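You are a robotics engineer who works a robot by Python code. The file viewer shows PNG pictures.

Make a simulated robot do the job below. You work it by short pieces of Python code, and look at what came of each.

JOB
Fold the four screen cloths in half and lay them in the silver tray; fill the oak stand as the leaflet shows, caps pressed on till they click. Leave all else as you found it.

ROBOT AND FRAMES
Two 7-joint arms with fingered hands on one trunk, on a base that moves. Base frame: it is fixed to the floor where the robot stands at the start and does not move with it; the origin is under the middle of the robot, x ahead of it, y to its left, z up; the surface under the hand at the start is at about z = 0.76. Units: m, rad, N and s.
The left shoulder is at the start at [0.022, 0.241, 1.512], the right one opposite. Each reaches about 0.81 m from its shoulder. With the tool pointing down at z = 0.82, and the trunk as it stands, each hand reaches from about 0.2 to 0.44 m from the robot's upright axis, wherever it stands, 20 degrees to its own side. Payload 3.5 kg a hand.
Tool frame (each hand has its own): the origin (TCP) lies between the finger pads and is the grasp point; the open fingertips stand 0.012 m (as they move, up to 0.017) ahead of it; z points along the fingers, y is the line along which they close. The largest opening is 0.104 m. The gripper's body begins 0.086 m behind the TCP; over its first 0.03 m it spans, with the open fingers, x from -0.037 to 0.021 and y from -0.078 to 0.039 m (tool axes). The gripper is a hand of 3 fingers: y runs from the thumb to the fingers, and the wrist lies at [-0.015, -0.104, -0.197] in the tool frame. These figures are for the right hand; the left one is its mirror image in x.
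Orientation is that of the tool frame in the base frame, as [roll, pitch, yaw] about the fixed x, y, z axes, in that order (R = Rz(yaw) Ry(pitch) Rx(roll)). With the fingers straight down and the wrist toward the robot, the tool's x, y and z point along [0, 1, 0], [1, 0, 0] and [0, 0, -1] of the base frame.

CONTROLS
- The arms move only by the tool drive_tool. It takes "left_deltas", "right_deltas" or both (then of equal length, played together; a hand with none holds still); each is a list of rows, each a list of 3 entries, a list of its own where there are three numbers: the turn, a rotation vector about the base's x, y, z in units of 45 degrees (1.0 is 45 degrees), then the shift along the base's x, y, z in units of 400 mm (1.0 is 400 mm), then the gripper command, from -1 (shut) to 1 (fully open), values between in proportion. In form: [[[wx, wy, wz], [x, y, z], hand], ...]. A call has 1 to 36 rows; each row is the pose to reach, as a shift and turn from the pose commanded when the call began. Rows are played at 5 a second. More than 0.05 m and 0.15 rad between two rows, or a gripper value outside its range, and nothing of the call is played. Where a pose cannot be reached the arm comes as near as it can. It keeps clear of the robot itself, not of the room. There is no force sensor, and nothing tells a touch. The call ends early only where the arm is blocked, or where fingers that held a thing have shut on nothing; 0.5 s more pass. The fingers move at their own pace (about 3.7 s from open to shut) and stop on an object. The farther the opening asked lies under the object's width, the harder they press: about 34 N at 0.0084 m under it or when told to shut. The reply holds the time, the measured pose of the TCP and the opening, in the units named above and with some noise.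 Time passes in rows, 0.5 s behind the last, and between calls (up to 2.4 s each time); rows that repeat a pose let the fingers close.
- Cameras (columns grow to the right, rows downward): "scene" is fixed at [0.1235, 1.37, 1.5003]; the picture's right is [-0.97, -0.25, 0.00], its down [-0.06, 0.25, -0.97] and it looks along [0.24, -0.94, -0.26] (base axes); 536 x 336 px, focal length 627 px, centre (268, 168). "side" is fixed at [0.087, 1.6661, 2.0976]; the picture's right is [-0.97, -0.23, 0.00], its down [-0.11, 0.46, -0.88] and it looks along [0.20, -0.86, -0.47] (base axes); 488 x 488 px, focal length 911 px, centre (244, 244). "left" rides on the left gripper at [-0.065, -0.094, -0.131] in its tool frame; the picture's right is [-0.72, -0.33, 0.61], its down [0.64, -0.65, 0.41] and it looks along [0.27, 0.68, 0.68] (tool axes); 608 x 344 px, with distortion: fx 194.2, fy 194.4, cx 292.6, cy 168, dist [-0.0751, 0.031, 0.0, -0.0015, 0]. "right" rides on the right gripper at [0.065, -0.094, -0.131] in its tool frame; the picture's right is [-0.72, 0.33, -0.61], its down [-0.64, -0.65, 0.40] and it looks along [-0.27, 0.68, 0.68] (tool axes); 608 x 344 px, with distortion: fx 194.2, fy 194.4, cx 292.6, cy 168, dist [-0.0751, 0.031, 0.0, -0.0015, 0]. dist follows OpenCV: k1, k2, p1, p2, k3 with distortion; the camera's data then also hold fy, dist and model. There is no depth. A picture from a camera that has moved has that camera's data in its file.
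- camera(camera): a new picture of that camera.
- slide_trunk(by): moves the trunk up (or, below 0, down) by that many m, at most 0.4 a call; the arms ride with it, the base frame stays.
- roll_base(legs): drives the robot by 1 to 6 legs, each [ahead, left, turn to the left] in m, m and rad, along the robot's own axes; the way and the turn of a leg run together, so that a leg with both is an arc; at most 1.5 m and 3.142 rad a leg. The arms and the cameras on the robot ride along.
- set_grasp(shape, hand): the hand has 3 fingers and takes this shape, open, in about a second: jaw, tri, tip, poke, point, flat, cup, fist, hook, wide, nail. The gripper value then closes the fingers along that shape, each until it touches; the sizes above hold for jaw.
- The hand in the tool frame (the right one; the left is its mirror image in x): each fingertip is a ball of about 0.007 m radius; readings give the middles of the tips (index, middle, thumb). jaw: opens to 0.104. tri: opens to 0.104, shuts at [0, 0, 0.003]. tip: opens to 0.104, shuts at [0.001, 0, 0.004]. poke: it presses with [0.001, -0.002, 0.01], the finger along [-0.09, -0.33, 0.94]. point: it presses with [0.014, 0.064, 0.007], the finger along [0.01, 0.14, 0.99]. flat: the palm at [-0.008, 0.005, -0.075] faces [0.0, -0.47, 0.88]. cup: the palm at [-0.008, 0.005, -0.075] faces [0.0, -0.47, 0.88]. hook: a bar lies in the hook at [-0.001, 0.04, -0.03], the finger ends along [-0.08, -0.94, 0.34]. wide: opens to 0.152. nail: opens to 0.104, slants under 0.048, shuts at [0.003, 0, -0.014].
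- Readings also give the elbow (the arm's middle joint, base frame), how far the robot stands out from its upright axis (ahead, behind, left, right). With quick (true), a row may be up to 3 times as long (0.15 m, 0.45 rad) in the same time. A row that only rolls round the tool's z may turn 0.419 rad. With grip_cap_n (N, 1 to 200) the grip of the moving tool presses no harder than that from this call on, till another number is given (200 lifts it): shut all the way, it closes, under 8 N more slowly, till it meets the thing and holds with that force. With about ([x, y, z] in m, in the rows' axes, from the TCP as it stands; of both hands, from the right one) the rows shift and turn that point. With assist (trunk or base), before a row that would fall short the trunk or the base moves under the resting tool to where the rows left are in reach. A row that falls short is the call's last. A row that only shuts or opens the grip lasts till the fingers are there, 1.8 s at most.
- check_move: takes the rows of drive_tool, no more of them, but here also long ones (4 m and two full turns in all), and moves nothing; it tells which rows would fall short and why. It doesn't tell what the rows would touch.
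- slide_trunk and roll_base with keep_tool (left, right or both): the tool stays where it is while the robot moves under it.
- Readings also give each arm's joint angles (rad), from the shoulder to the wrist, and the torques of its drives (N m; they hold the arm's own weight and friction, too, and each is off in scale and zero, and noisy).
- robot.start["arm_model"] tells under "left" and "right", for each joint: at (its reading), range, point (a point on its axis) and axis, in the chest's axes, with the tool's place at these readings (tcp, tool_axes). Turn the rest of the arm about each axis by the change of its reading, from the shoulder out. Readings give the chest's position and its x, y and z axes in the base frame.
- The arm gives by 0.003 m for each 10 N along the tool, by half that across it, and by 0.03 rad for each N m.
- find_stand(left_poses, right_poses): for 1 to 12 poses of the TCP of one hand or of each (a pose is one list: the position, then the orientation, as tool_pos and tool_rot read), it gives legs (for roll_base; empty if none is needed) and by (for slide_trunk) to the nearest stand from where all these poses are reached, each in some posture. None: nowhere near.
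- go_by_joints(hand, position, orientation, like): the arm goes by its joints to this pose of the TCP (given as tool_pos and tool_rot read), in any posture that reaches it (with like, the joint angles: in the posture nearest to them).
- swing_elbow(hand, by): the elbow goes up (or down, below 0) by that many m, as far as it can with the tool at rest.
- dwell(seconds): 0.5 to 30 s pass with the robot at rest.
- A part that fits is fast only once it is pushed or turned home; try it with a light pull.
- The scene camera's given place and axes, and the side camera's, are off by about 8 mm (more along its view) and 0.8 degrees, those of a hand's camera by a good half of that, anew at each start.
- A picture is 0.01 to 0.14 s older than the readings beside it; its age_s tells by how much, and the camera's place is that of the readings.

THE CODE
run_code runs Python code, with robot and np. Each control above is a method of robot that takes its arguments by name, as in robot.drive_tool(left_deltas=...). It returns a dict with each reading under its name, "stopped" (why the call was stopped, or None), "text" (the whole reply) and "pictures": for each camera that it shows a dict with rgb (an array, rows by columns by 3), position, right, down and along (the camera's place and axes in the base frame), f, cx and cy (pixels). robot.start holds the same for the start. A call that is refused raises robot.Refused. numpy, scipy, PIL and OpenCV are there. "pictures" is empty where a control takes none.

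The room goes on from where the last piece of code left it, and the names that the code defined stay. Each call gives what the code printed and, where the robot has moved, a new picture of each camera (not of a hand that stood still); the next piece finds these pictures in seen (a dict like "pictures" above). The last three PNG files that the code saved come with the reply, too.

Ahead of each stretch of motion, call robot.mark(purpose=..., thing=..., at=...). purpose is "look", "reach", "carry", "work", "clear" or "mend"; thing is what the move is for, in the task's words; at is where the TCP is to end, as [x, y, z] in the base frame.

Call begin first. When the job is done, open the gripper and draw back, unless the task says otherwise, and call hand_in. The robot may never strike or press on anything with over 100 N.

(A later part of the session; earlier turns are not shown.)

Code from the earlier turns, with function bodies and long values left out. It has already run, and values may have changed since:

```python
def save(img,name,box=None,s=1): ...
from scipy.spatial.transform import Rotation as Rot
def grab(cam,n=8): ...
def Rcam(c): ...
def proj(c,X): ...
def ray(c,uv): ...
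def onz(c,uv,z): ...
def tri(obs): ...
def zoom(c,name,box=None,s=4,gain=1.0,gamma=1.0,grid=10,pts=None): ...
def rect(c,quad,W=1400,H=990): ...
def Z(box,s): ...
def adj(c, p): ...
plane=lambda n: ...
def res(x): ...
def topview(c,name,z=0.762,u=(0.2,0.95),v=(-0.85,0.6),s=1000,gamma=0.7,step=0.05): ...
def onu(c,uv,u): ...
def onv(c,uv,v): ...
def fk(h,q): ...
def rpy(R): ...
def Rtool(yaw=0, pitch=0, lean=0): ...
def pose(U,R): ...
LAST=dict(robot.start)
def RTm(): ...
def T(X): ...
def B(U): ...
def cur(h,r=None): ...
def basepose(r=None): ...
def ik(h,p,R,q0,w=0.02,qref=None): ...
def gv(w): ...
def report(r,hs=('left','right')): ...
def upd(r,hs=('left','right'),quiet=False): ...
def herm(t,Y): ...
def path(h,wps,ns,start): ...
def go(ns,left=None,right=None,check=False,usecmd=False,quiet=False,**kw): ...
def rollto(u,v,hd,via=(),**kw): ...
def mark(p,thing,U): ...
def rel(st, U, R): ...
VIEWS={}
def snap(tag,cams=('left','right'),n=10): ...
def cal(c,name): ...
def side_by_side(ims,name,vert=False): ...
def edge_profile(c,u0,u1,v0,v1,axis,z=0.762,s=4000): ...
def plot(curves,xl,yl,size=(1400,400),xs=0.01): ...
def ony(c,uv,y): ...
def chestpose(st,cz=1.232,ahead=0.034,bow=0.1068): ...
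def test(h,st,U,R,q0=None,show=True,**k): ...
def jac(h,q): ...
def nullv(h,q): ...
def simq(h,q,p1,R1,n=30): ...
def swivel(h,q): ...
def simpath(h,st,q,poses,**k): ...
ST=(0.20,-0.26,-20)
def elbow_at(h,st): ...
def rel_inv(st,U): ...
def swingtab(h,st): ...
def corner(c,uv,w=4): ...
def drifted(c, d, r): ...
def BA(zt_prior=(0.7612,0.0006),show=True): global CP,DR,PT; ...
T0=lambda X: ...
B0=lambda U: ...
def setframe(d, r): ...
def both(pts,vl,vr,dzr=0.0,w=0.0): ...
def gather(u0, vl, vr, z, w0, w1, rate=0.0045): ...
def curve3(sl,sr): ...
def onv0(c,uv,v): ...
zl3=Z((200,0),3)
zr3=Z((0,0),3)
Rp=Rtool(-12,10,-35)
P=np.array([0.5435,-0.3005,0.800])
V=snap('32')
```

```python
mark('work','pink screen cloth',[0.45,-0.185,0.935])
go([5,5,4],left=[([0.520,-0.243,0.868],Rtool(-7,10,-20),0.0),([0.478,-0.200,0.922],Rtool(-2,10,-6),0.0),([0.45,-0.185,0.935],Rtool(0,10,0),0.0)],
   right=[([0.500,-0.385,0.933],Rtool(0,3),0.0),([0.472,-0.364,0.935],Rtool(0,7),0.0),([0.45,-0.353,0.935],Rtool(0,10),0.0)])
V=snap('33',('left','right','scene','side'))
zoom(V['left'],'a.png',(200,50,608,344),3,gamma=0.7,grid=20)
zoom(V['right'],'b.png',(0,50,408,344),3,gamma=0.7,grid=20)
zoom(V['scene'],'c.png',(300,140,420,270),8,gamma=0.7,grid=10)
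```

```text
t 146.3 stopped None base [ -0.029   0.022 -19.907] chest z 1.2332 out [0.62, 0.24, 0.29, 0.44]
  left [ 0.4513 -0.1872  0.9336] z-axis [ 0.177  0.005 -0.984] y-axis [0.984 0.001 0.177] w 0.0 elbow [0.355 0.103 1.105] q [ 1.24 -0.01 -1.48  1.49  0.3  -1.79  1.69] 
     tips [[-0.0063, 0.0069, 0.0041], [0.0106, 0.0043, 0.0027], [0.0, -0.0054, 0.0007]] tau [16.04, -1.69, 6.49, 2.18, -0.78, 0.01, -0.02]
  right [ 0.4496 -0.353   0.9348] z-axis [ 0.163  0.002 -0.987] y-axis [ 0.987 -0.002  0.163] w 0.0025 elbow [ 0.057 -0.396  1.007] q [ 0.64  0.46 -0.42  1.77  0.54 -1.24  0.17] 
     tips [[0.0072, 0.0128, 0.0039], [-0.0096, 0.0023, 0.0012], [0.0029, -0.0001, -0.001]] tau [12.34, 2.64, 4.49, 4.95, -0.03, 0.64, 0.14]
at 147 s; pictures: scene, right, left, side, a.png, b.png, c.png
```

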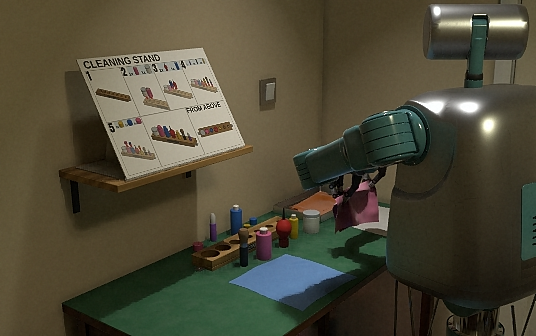

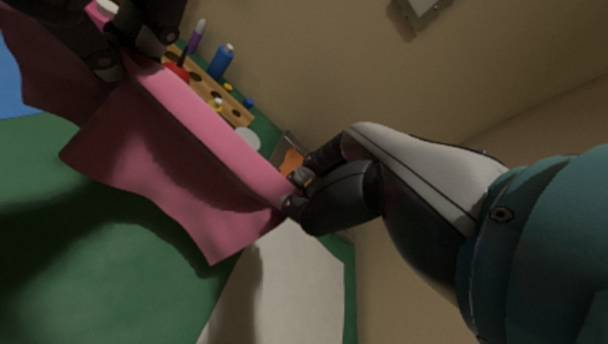

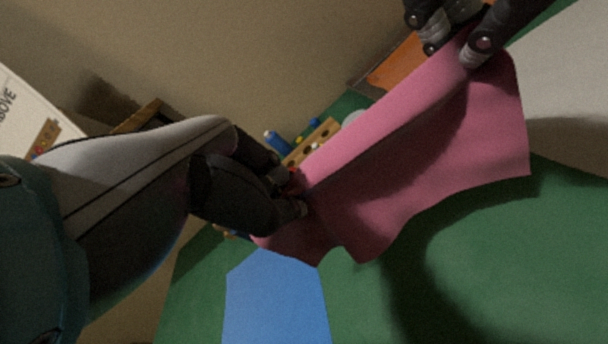

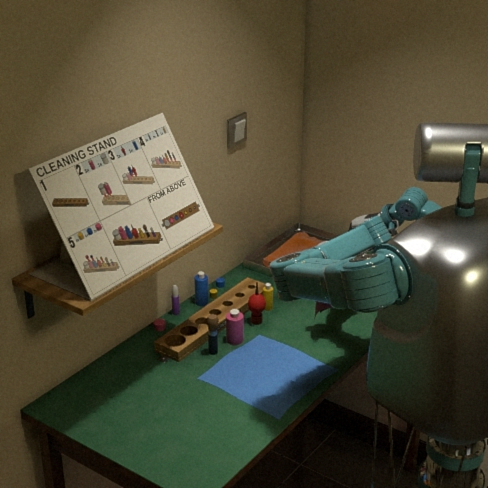

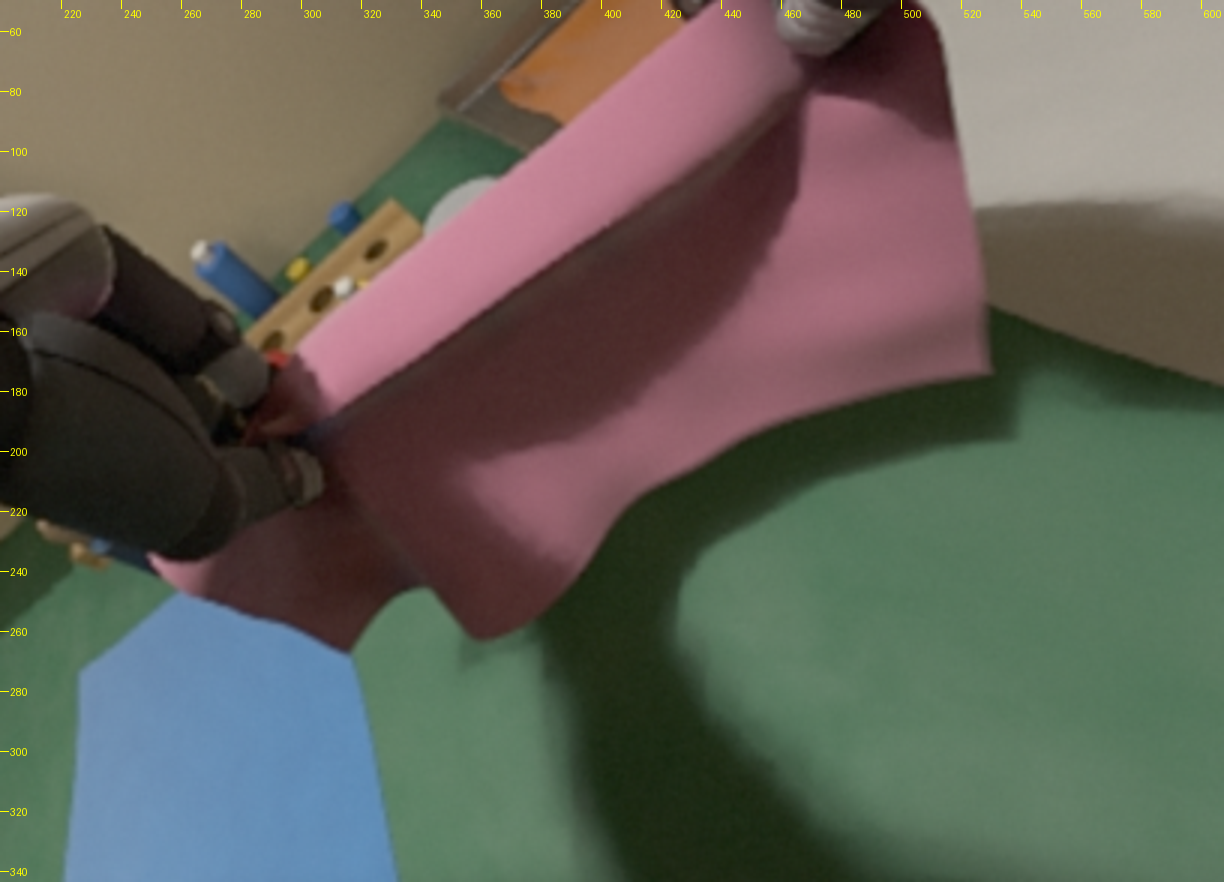

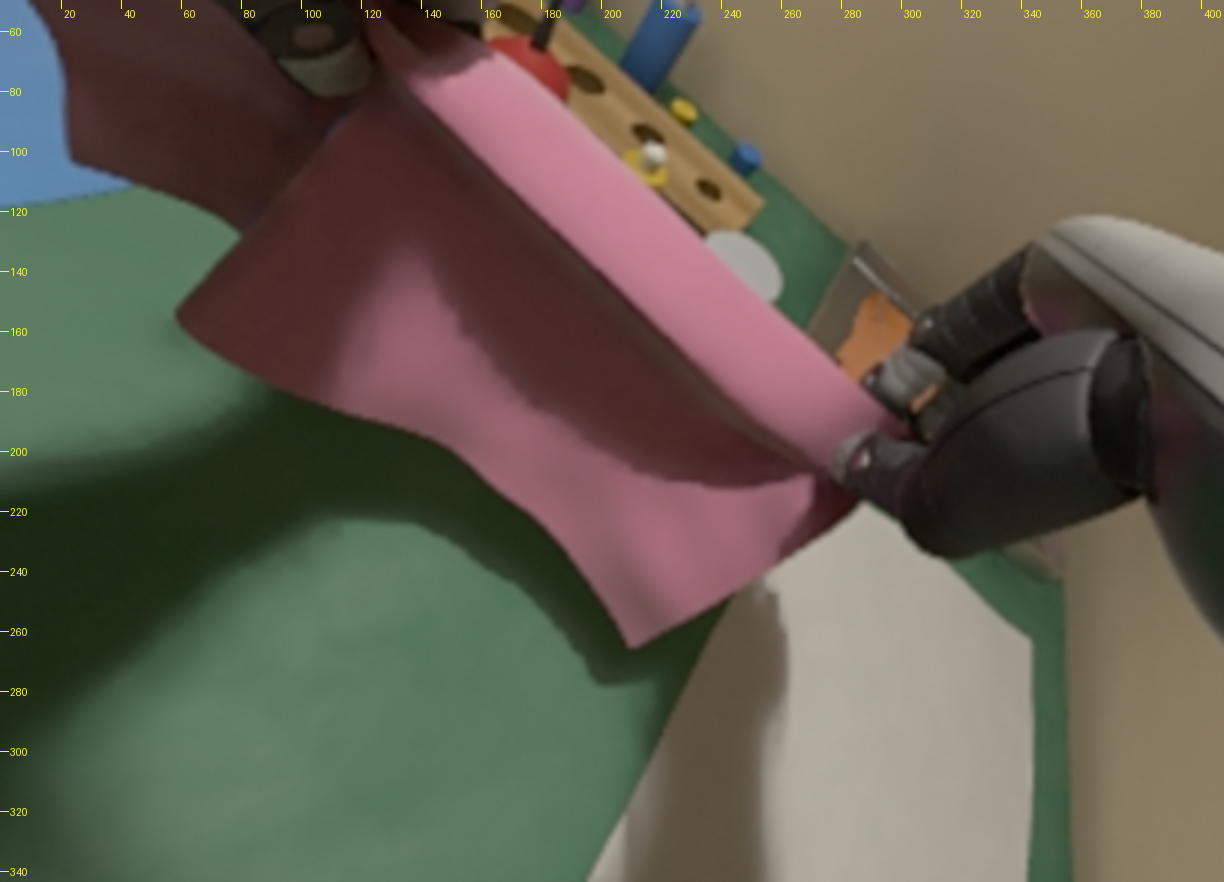

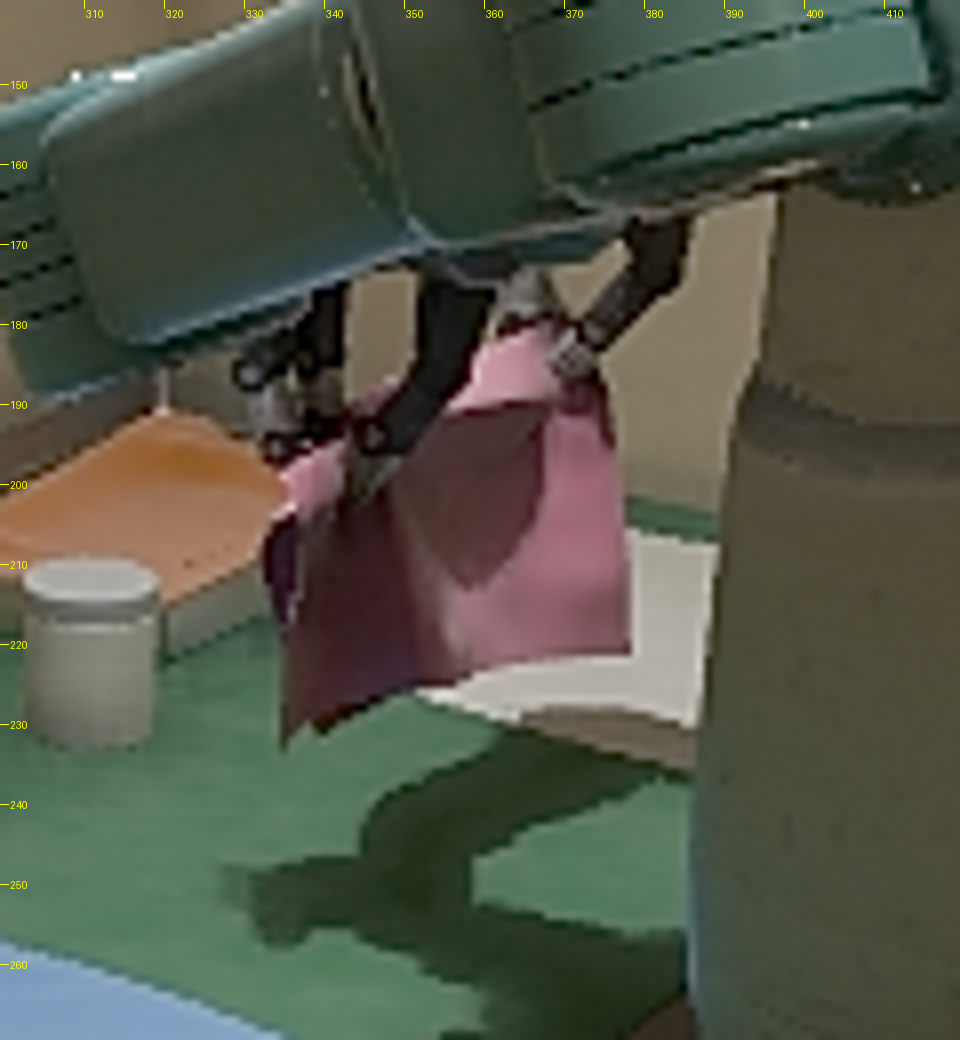

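```python
print(ST, elbow_at('right',ST), elbow_at('left',ST))
```

```text
(0.2, -0.26, -20) [ 0.28543105 -0.67869564  1.007     ] [ 0.58478512 -0.17935193  1.105     ]
at 147 s; pictures: none, as the robot has not moved
```

```python
ST=(0.21,-0.245,-20)
q=np.array(LAST['right_joint_angles'] if 'right_joint_angles' in LAST else [v for k,v in LAST.items() if k.startswith('right') and 'joint' in k][0])
print([k for k in LAST])
print(q,swivel('right',q))
o,Rb=chestpose(ST)
pts=fk('right',q)[2]@Rb.T+o; s,e,w=pts[1],pts[3],pts[5]; a=(w-s)/np.linalg.norm(w-s)
for d in range(0,50,8):
    for sg in (1,-1):
        ee=s+Rot.from_rotvec(a*np.radians(d*sg)).apply(e-s)
        if ee[2]<=e[2]+1e-6: print(d*sg,ee.round(3))
```

```text
['stopped', 'text', 'time_s', 'left_tool_pos', 'left_tool_rot', 'left_gripper_width', 'left_shape', 'left_fingertips', 'left_joint angles', 'left_joint torques', 'left_elbow', 'right_tool_pos', 'right_tool_rot', 'right_gripper_width', 'right_shape', 'right_fingertips', 'right_joint angles', 'right_joint torques', 'right_elbow', 'trunk travel left (down, up)', 'robot x, y, heading', 'stands out', 'chest position', 'chest axes', 'pictures', 'arm_model', "left joints allow a turn about the tool's z of", "right joints allow a turn about the tool's z of", 'stopped in row 2 (left hand)', 'stopped in row 9 (left hand)', 'stopped in row 13 (right hand)']
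[ 0.637  0.461 -0.421  1.77   0.536 -1.241  0.173] 35.42554047642335
0 [ 0.288 -0.661  1.006]
0 [ 0.288 -0.661  1.006]
8 [ 0.293 -0.637  0.991]
16 [ 0.3   -0.611  0.98 ]
24 [ 0.308 -0.584  0.973]
32 [ 0.317 -0.558  0.969]
40 [ 0.328 -0.531  0.969]
48 [ 0.339 -0.505  0.973]
at 147 s; pictures: none, as the robot has not moved
```

```python
mark('carry','pink screen cloth',[0.69,-0.52,0.935])
upd(robot.swing_elbow(hand='right',by=-0.032))
print(elbow_at('right',ST), rel_inv(ST,cur('left')[0]), rel_inv(ST,cur('right')[0]))
assert elbow_at('right',ST)[1]>-0.615
rollto(*ST,via=[(0.03,-0.19,-20)])
V=snap('34',('left','right','scene','side'))
zoom(V['left'],'a.png',(200,0,608,344),3,gamma=0.7,grid=20)
zoom(V['right'],'b.png',(0,0,408,344),3,gamma=0.7,grid=20)
zoom(V['scene'],'c.png',(230,130,380,270),7,gamma=0.7,grid=10)
```

```text
t 147.6 stopped None base [ -0.029   0.022 -19.907] chest z 1.2316 out [0.62, 0.24, 0.29, 0.37]
  left [ 0.4514 -0.1874  0.9335] z-axis [ 0.177  0.003 -0.984] y-axis [ 0.984 -0.002  0.177] w 0.0 elbow [0.356 0.104 1.104] q [ 1.24 -0.01 -1.47  1.5   0.31 -1.8   1.69] 
     tips [[-0.0063, 0.0069, 0.0041], [0.0106, 0.0043, 0.0027], [0.0, -0.0054, 0.0007]] tau [16.75, -1.06, 6.42, 2.67, -0.8, -0.07, -0.01]
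  right [ 0.4497 -0.3532  0.9349] z-axis [ 0.167  0.    -0.986] y-axis [0.986 0.001 0.167] w 0.0025 elbow [ 0.07  -0.34   0.977] q [ 0.56  0.24 -0.18  1.78  0.41 -1.36 -0.06] 
     tips [[0.0072, 0.0128, 0.0039], [-0.0096, 0.0023, 0.0012], [0.0029, -0.0001, -0.001]] tau [12.53, 1.68, 2.05, 5.57, -0.03, 0.7, 0.15]
[ 0.30819989 -0.60770495  0.977     ] [ 0.69026118 -0.45535959  0.9335    ] [ 0.68831689 -0.6211117   0.9349    ]
t 150.8 stopped None base [  0.211  -0.252 -19.907] chest z 1.2317 out [0.62, 0.24, 0.29, 0.37]
  left [ 0.6914 -0.4601  0.9338] z-axis [ 0.177  0.003 -0.984] y-axis [ 0.984 -0.003  0.177] w 0.0 elbow [ 0.597 -0.169  1.104] q [ 1.24 -0.01 -1.47  1.5   0.31 -1.8   1.69] 
     tips [[-0.0063, 0.0069, 0.0041], [0.0106, 0.0043, 0.0027], [0.0, -0.0054, 0.0007]] tau [16.08, -1.15, 6.45, 2.54, -0.79, -0.08, 0.0]
  right [ 0.6899 -0.6265  0.9346] z-axis [ 0.167 -0.003 -0.986] y-axis [ 0.986 -0.003  0.167] w 0.0025 elbow [ 0.309 -0.614  0.977] q [ 0.56  0.24 -0.19  1.78  0.41 -1.36 -0.06] 
     tips [[0.0072, 0.0128, 0.0039], [-0.0096, 0.0023, 0.0012], [0.0029, -0.0001, -0.001]] tau [12.02, 1.45, 2.42, 5.4, 0.04, 0.7, 0.09]
at 152 s; pictures: scene, right, left, side, a.png, b.png, c.png
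```

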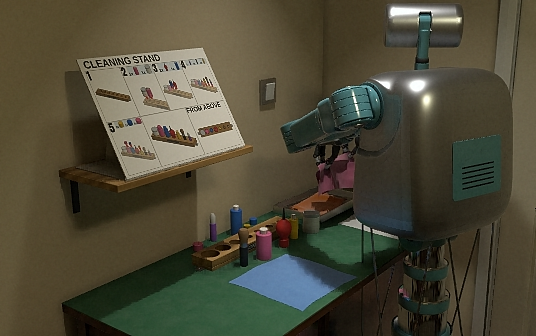

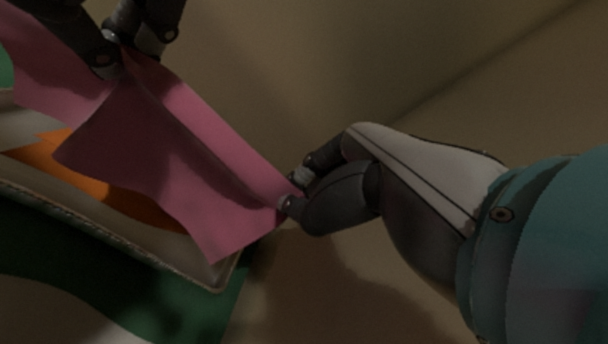

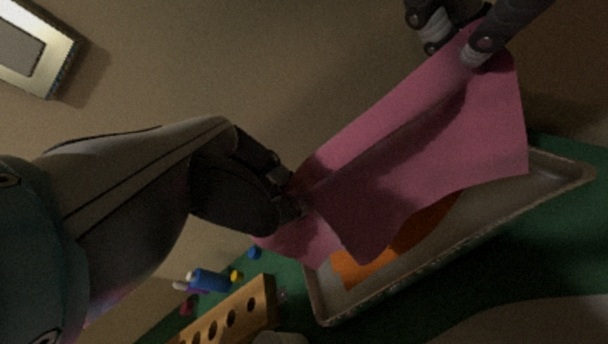

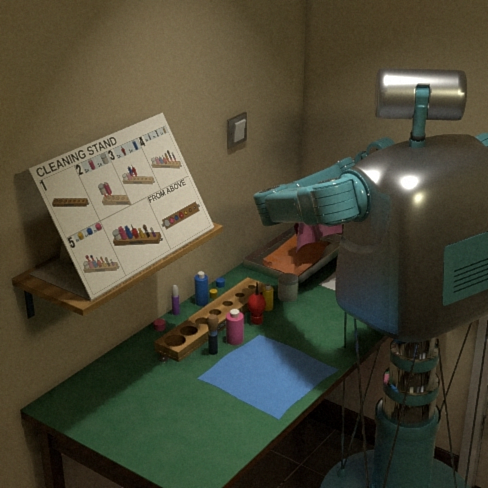

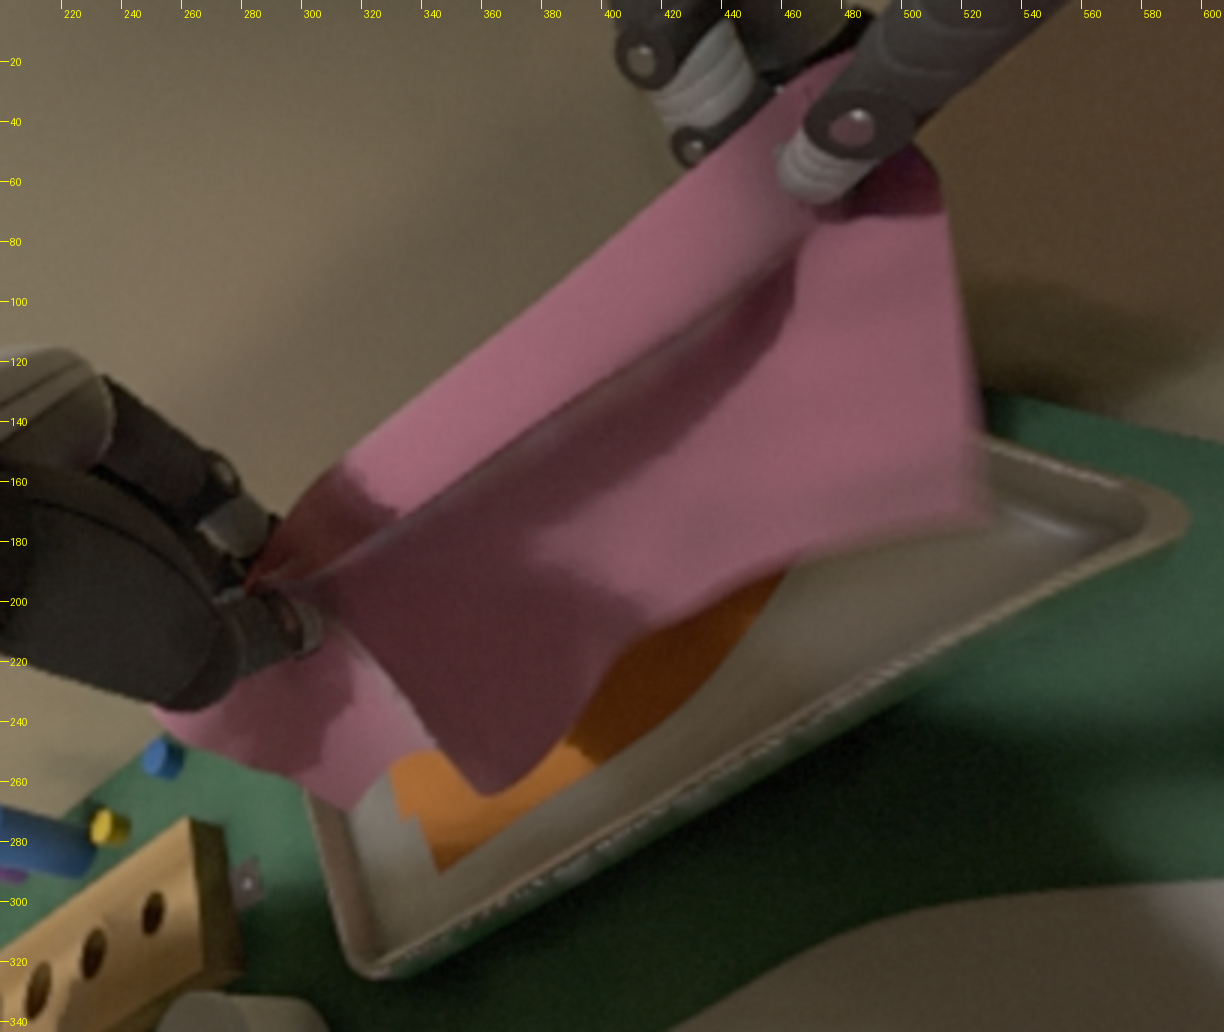

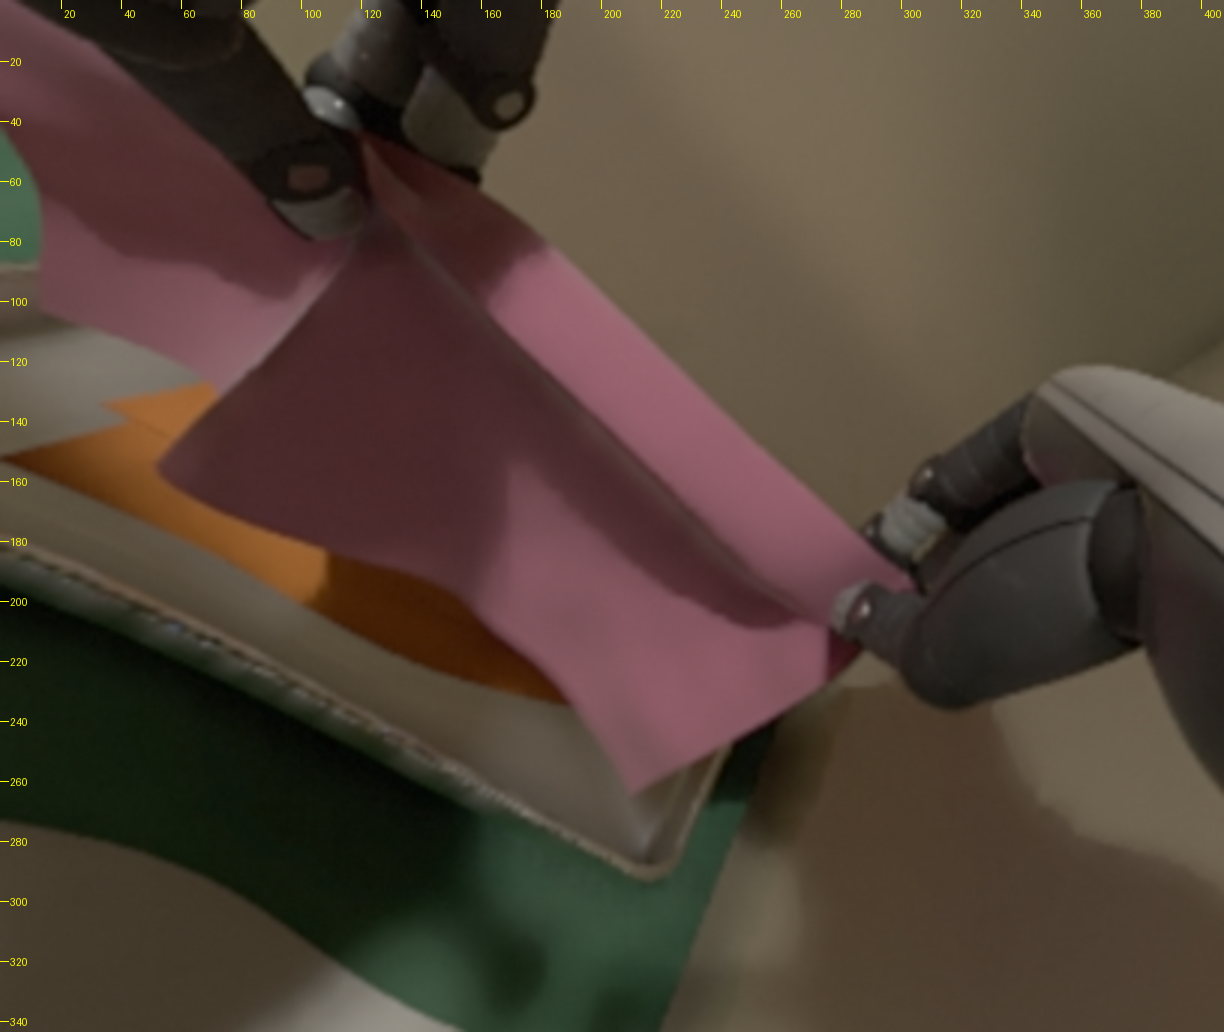

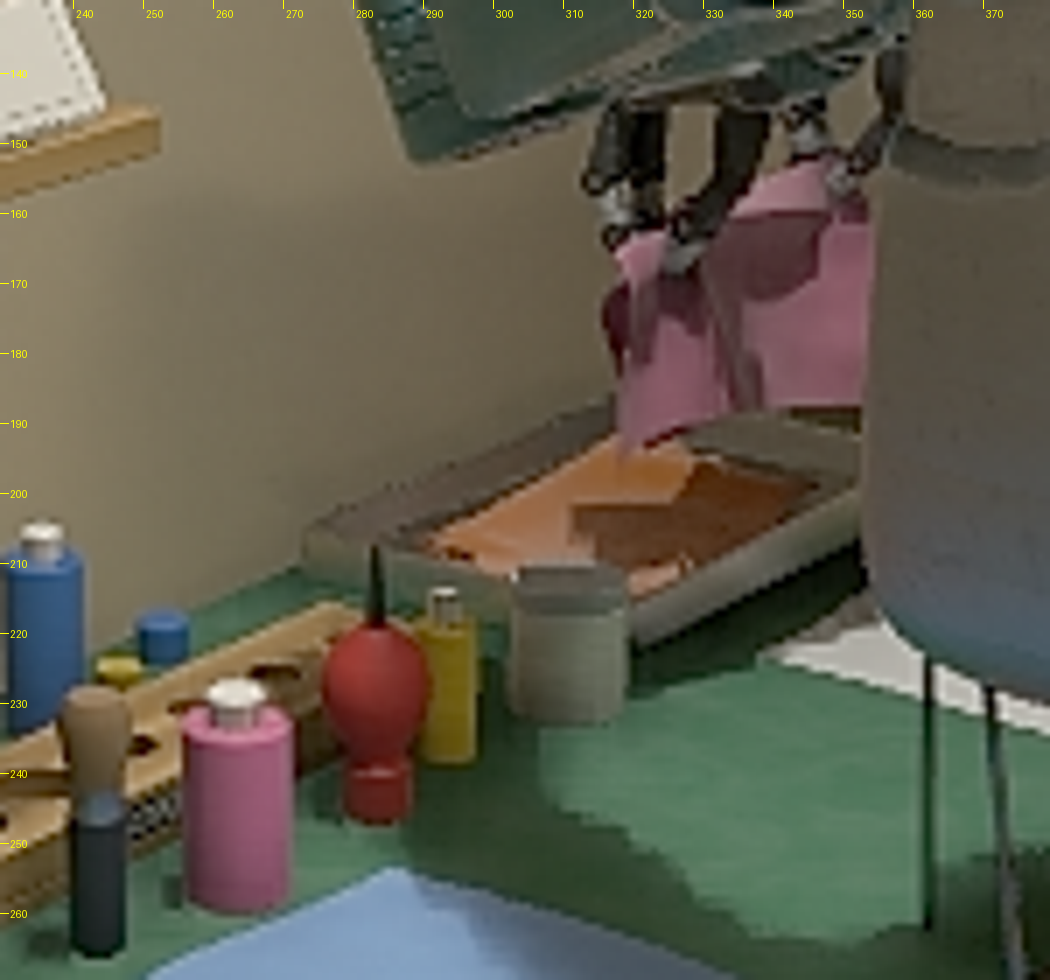

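```python
V=VIEWS['34']; cl=cal(V['left'],'left'); cr=cal(V['right'],'right')
for n,a,b in [('NL',(348,810),(42,308)),('pleat',(490,793),(157,468)),('NR',(990,522),(637,793)),('trayNR',(1180,520),(655,872))]:
    X,e=tri([(cl,zl3(*a)),(cr,zr3(*b))]); print(n,T(X).round(4),e)
print(T(onz(cl,zl3(372,975),0.789)))
side_by_side([topview(cl,None,z=0.789,u=(0.6,0.9),v=(-0.72,-0.3),s=1500),topview(cr,None,z=0.789,u=(0.6,0.9),v=(-0.72,-0.3),s=1500)],'a.png')
```

```text
NL [ 0.6783 -0.4107  0.8441] [array([0.2, 0.4]), array([ 0.7, -0.3])]
pleat [ 0.6449 -0.4737  0.8735] [array([0.1, 0.1]), array([ 0.2, -0.1])]
NR [ 0.6593 -0.6268  0.8158] [array([-1.6, -1.2]), array([-0.8,  1. ])]
trayNR [ 0.6471 -0.6554  0.7934] [array([-0.3, -0.1]), array([-0.1,  0.1])]
[ 0.64202285 -0.36575639  0.789     ]
at 152 s; pictures: a.png
```

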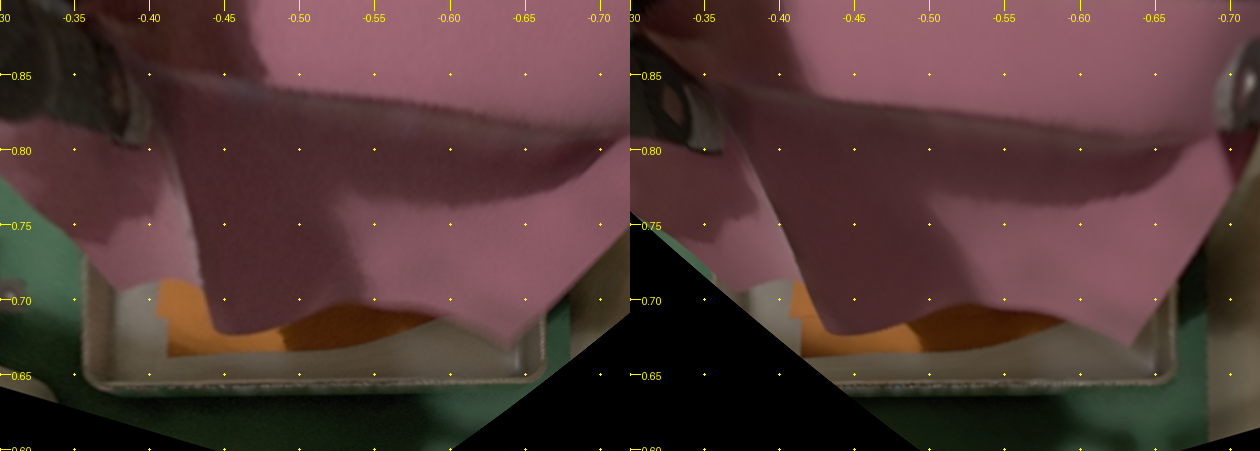

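```python
mark('carry','pink screen cloth',[0.79,-0.604,0.786])
w=both([(0.692,0.910,10),(0.705,0.882,8),(0.742,0.842,6),(0.790,0.787,4)],-0.434,-0.604)
go([3,2,3,5],**w)
V=snap('35',('left','right','scene','side'))
zoom(V['left'],'a.png',(200,0,608,344),3,gamma=0.6,grid=20)
zoom(V['right'],'b.png',(0,0,408,344),3,gamma=0.6,grid=20)
zoom(V['scene'],'c.png',(250,150,370,240),8,gamma=0.7,grid=10)
```

```text
t 154.6 stopped None base [  0.211  -0.253 -19.907] chest z 1.2321 out [0.71, 0.24, 0.3, 0.32]
  left [ 0.79   -0.434   0.7871] z-axis [ 0.072  0.002 -0.997] y-axis [0.997 0.004 0.072] w 0.0 elbow [ 0.573 -0.175  1.07 ] q [ 1.1  -0.06 -1.48  0.83  0.3  -1.17  1.55] 
     tips [[-0.0063, 0.0069, 0.0041], [0.0106, 0.0043, 0.0027], [0.0, -0.0054, 0.0007]] tau [17.86, -1.01, 4.44, 2.44, -0.7, -0.1, 0.0]
  right [ 0.7906 -0.6033  0.7872] z-axis [ 0.075 -0.    -0.997] y-axis [ 0.997 -0.001  0.075] w 0.0025 elbow [ 0.4   -0.586  1.032] q [ 0.88  0.08 -0.49  0.76  0.46 -0.74 -0.11] 
     tips [[0.0072, 0.0128, 0.0039], [-0.0096, 0.0023, 0.0012], [0.003, 0.0008, -0.0003]] tau [15.13, 0.21, 2.11, 5.84, -0.05, 0.55, 0.12]
at 155 s; pictures: scene, right, left, side, a.png, b.png, c.png
```

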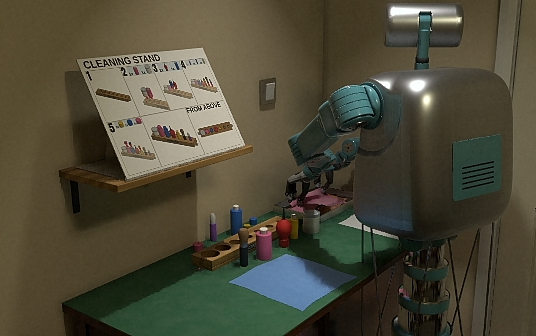

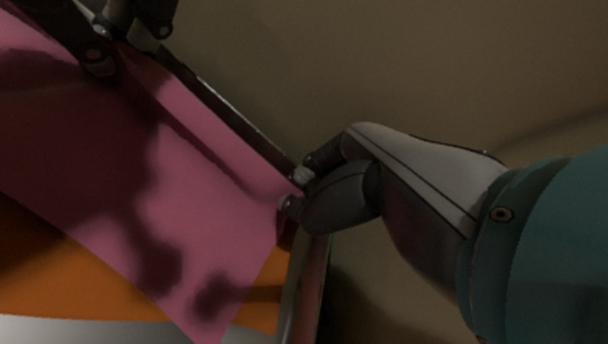

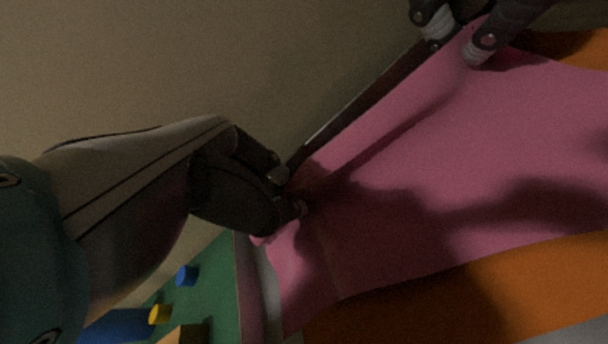

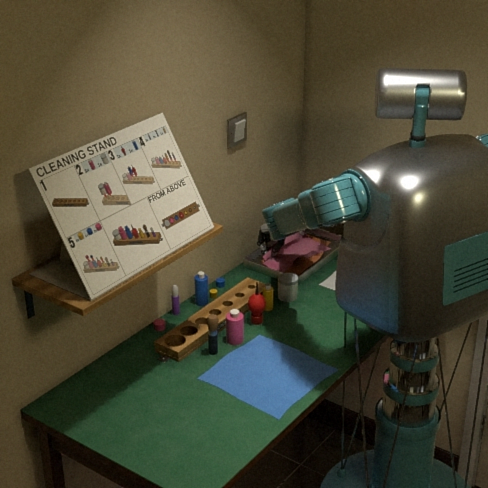

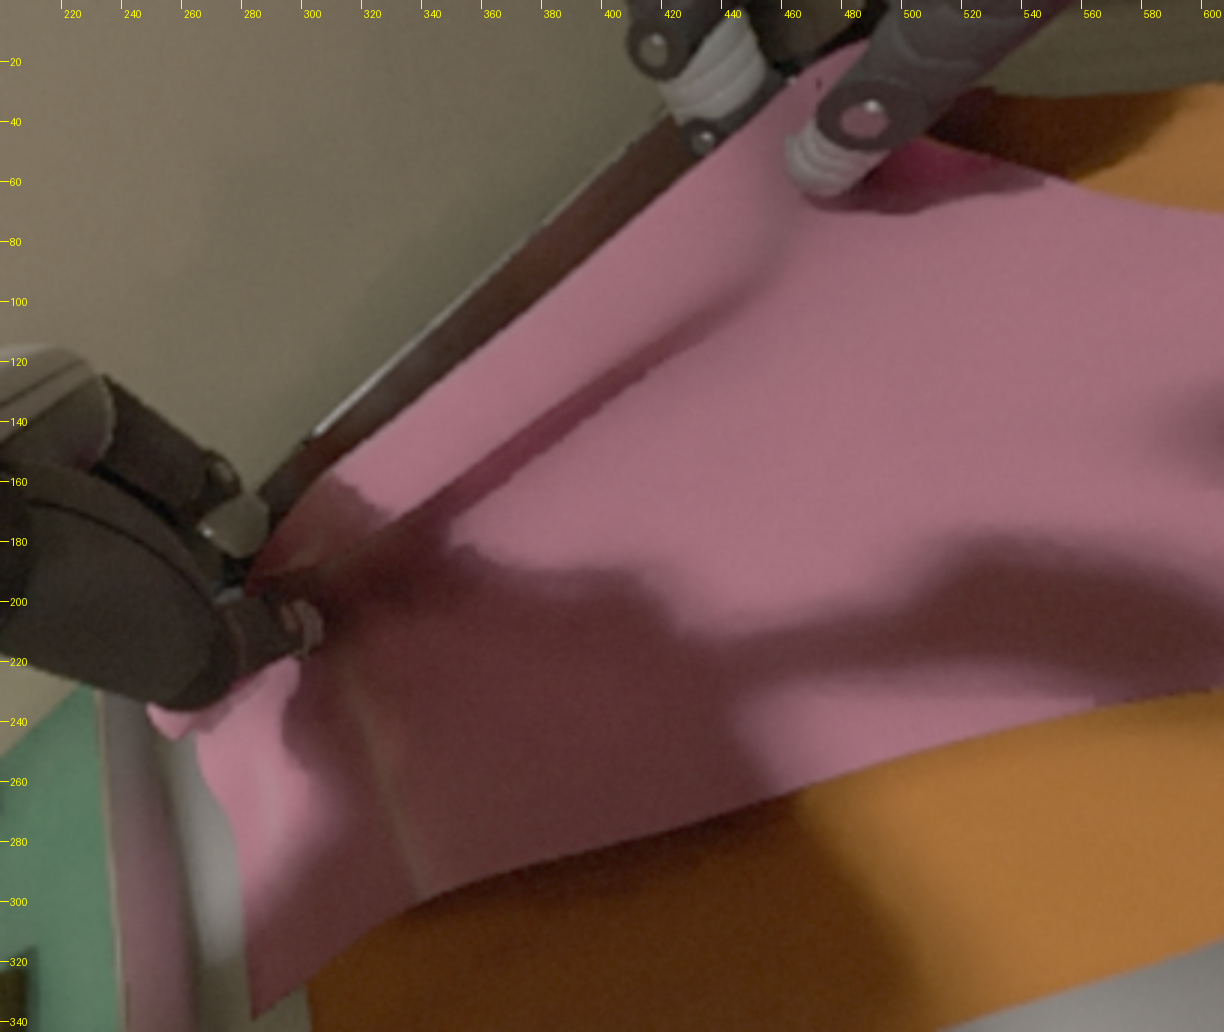

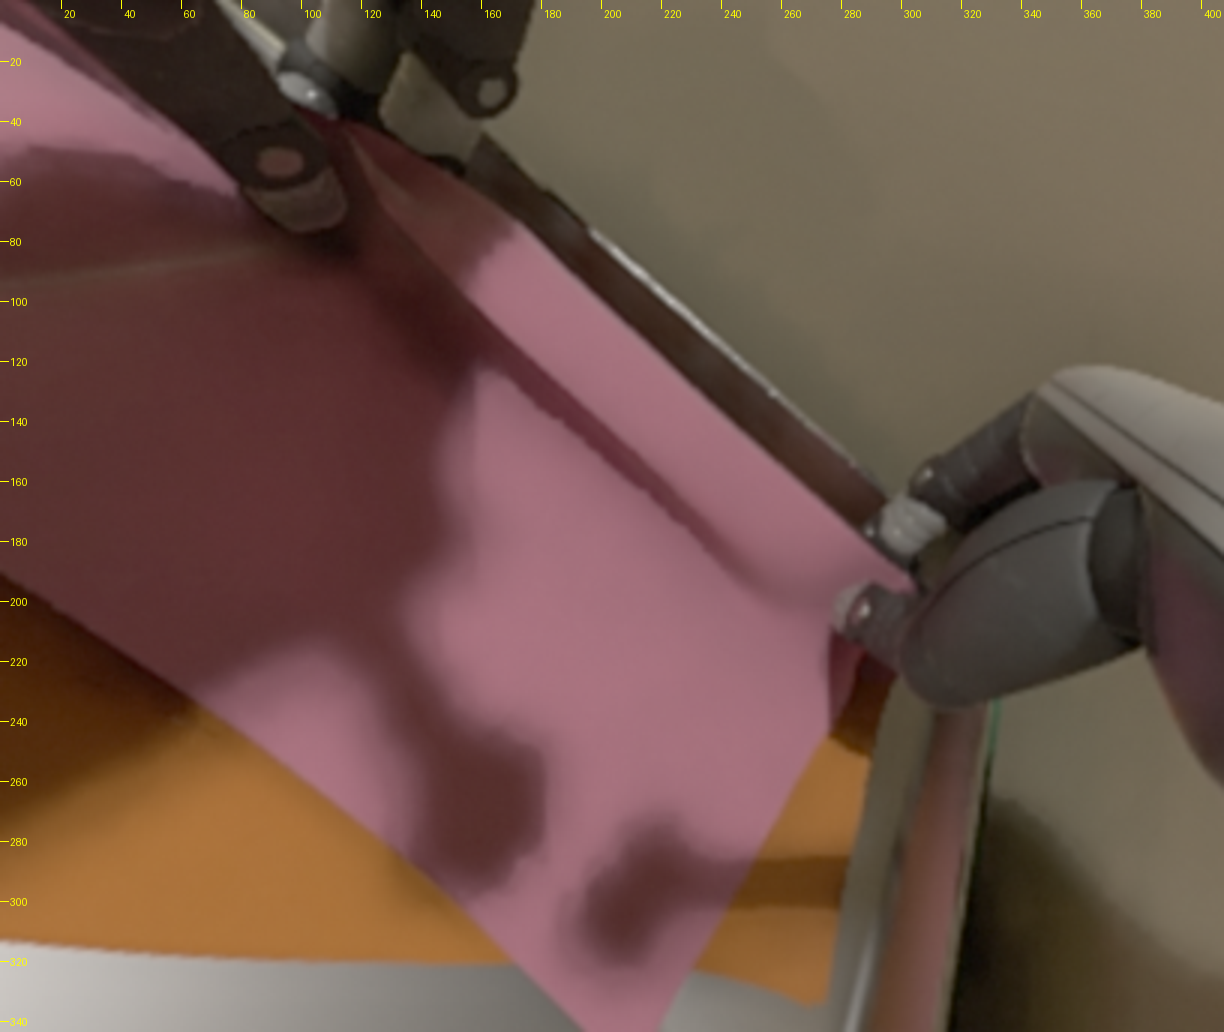

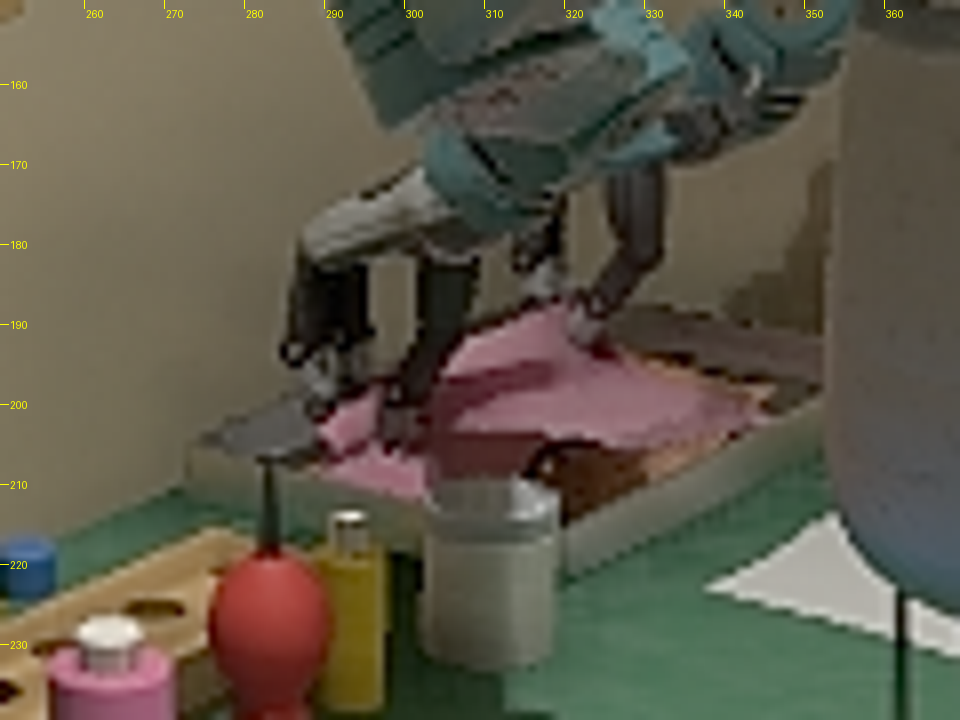

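```python
mark('clear','pink screen cloth',[0.77,-0.604,0.865])
w=both([(0.791,0.788,4),(0.795,0.815,10),(0.77,0.865,12)],-0.434,-0.604,w=0.034)
r=go([6,3,3],**w)
V=snap('36',('left','right','scene','side'))
cl=cal(V['left'],'left'); cr=cal(V['right'],'right')
side_by_side([topview(cl,None,z=0.770,u=(0.6,0.9),v=(-0.72,-0.3),s=1500,gamma=0.6),topview(cr,None,z=0.770,u=(0.6,0.9),v=(-0.72,-0.3),s=1500,gamma=0.6)],'a.png')
zoom(V['left'],'b.png',(200,50,608,344),3,gamma=0.6,grid=20)
zoom(V['scene'],'c.png',(250,150,370,240),8,gamma=0.7,grid=10)
```

```text
t 158.7 stopped None base [  0.211  -0.253 -19.907] chest z 1.2316 out [0.7, 0.24, 0.3, 0.37]
  left [ 0.77   -0.4338  0.8647] z-axis [ 0.204 -0.003 -0.979] y-axis [ 0.979 -0.007  0.204] w 0.0325 elbow [ 0.598 -0.144  1.085] q [ 1.18  0.07 -1.51  1.27  0.23 -1.47  1.66] 
     tips [[-0.0065, 0.0241, 0.004], [0.011, 0.0235, 0.0036], [0.0005, -0.024, 0.0031]] tau [17.78, -1.47, 6.03, 2.27, -0.71, 0.07, -0.05]
  right [ 0.7693 -0.6045  0.8649] z-axis [ 0.202 -0.003 -0.979] y-axis [0.979 0.    0.202] w 0.0341 elbow [ 0.349 -0.619  1.004] q [ 0.73  0.24 -0.48  1.31  0.42 -0.93  0.06] 
     tips [[0.0056, 0.0238, 0.0042], [-0.0103, 0.0244, 0.0028], [0.0001, -0.0254, 0.003]] tau [14.13, 0.55, 3.44, 5.33, 0.12, 0.69, 0.04]
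at 159 s; pictures: scene, right, left, side, a.png, b.png, c.png
```

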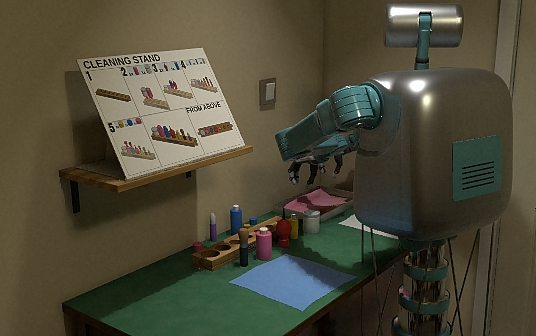

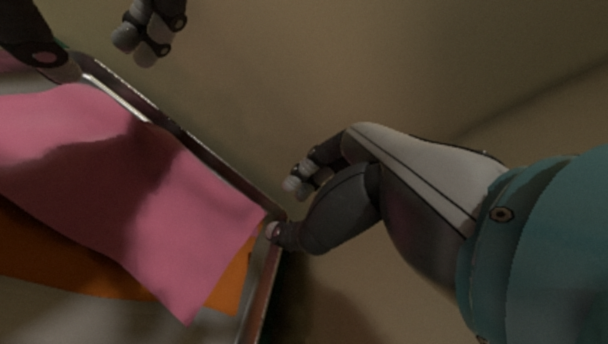

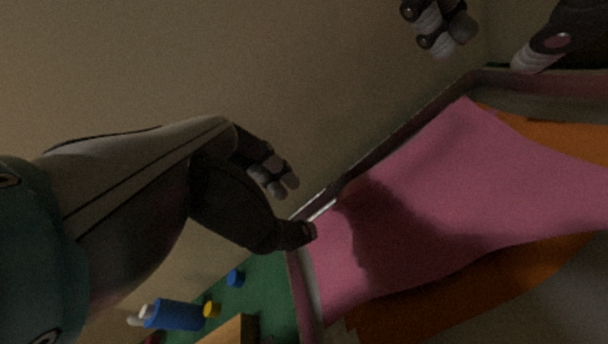

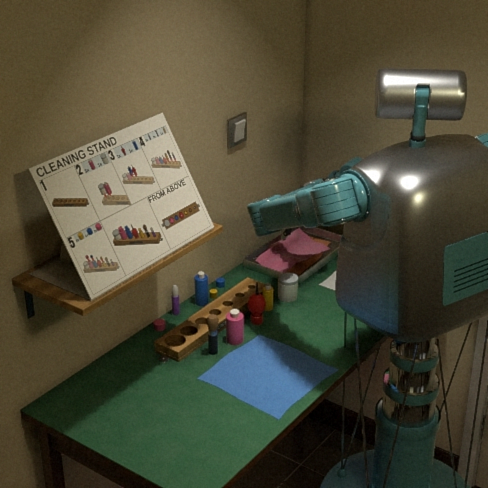

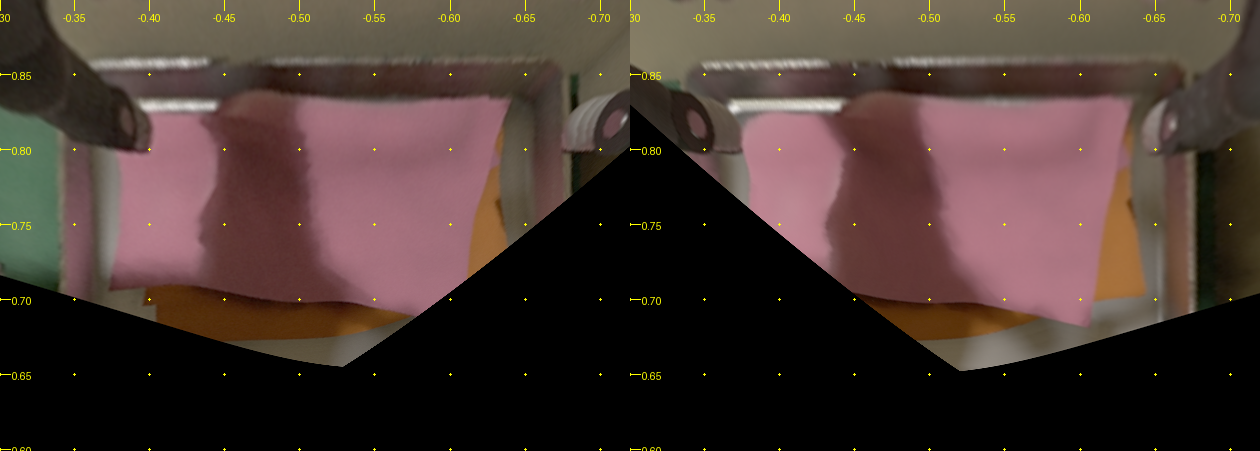

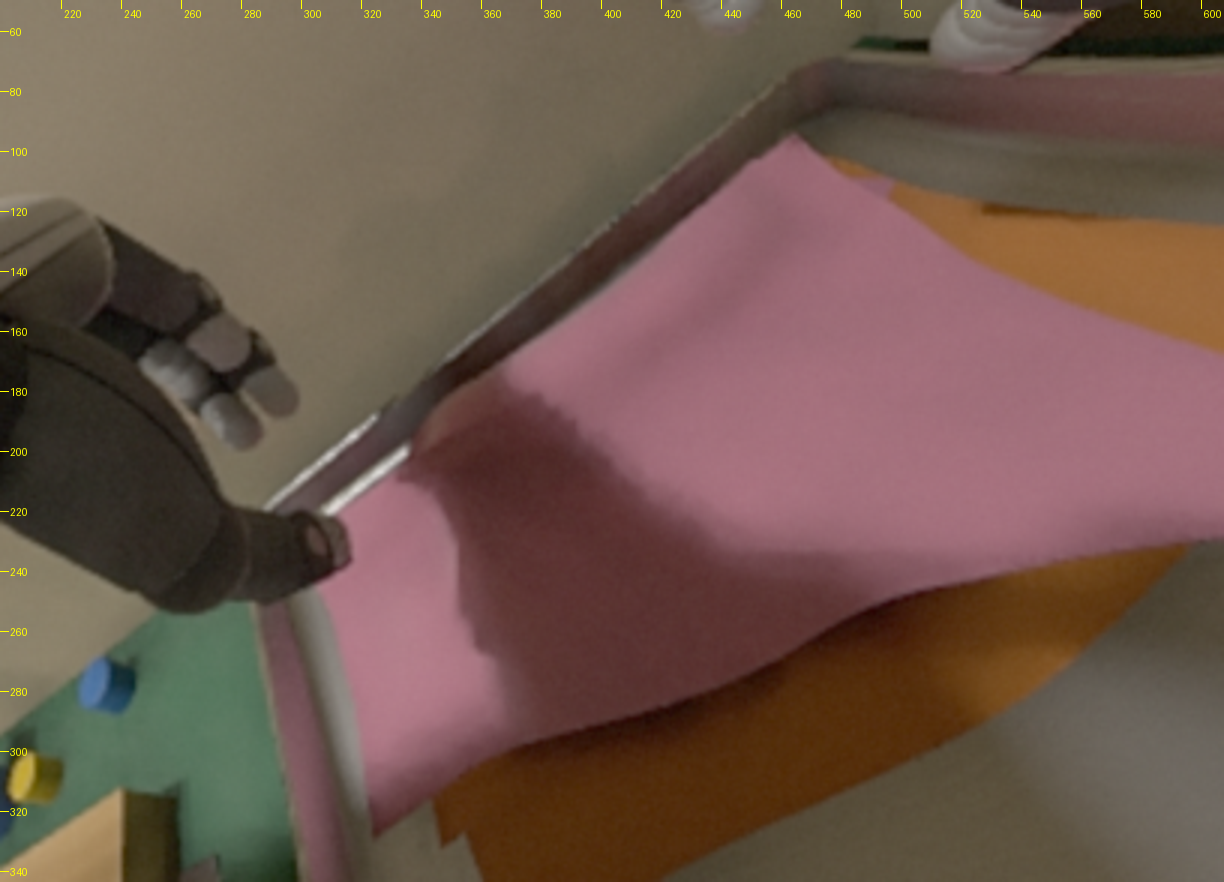

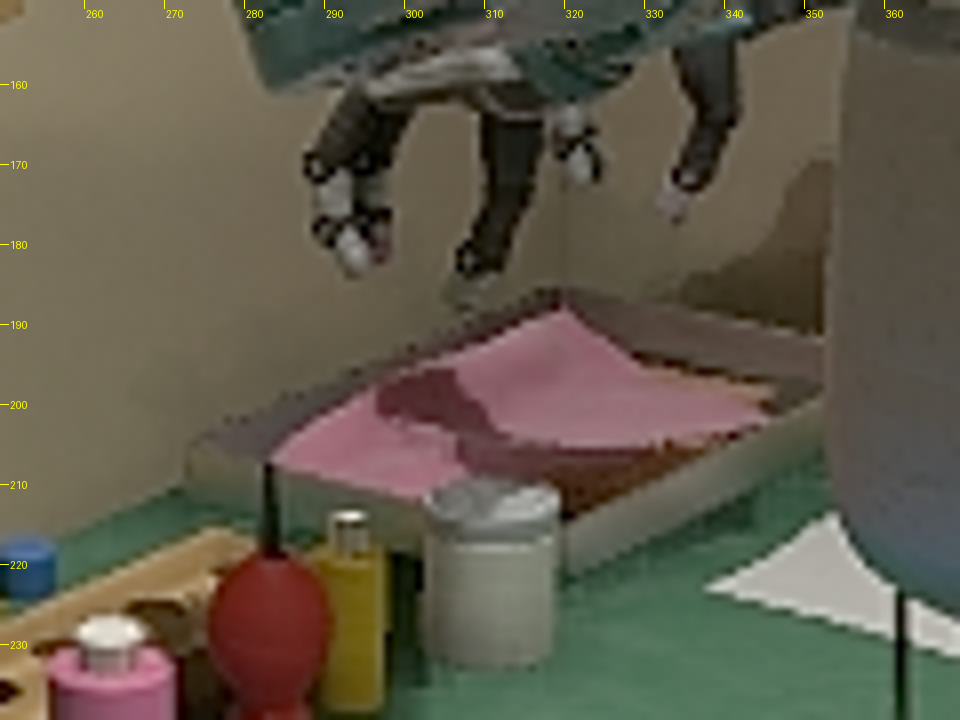

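```python
V=snap('36b',('left','right','scene','side'),24)
zoom(V['left'],'a.png',(450,80,560,150),10,gamma=0.6,grid=10)
zoom(V['right'],'b.png',(200,180,300,280),10,gamma=0.6,grid=10)
zoom(V['side'],'c.png',(235,215,345,285),10,gamma=0.6,grid=10)
cl=cal(V['left'],'left'); cr=cal(V['right'],'right')
```

```text
at 159 s; pictures: a.png, b.png, c.png
```

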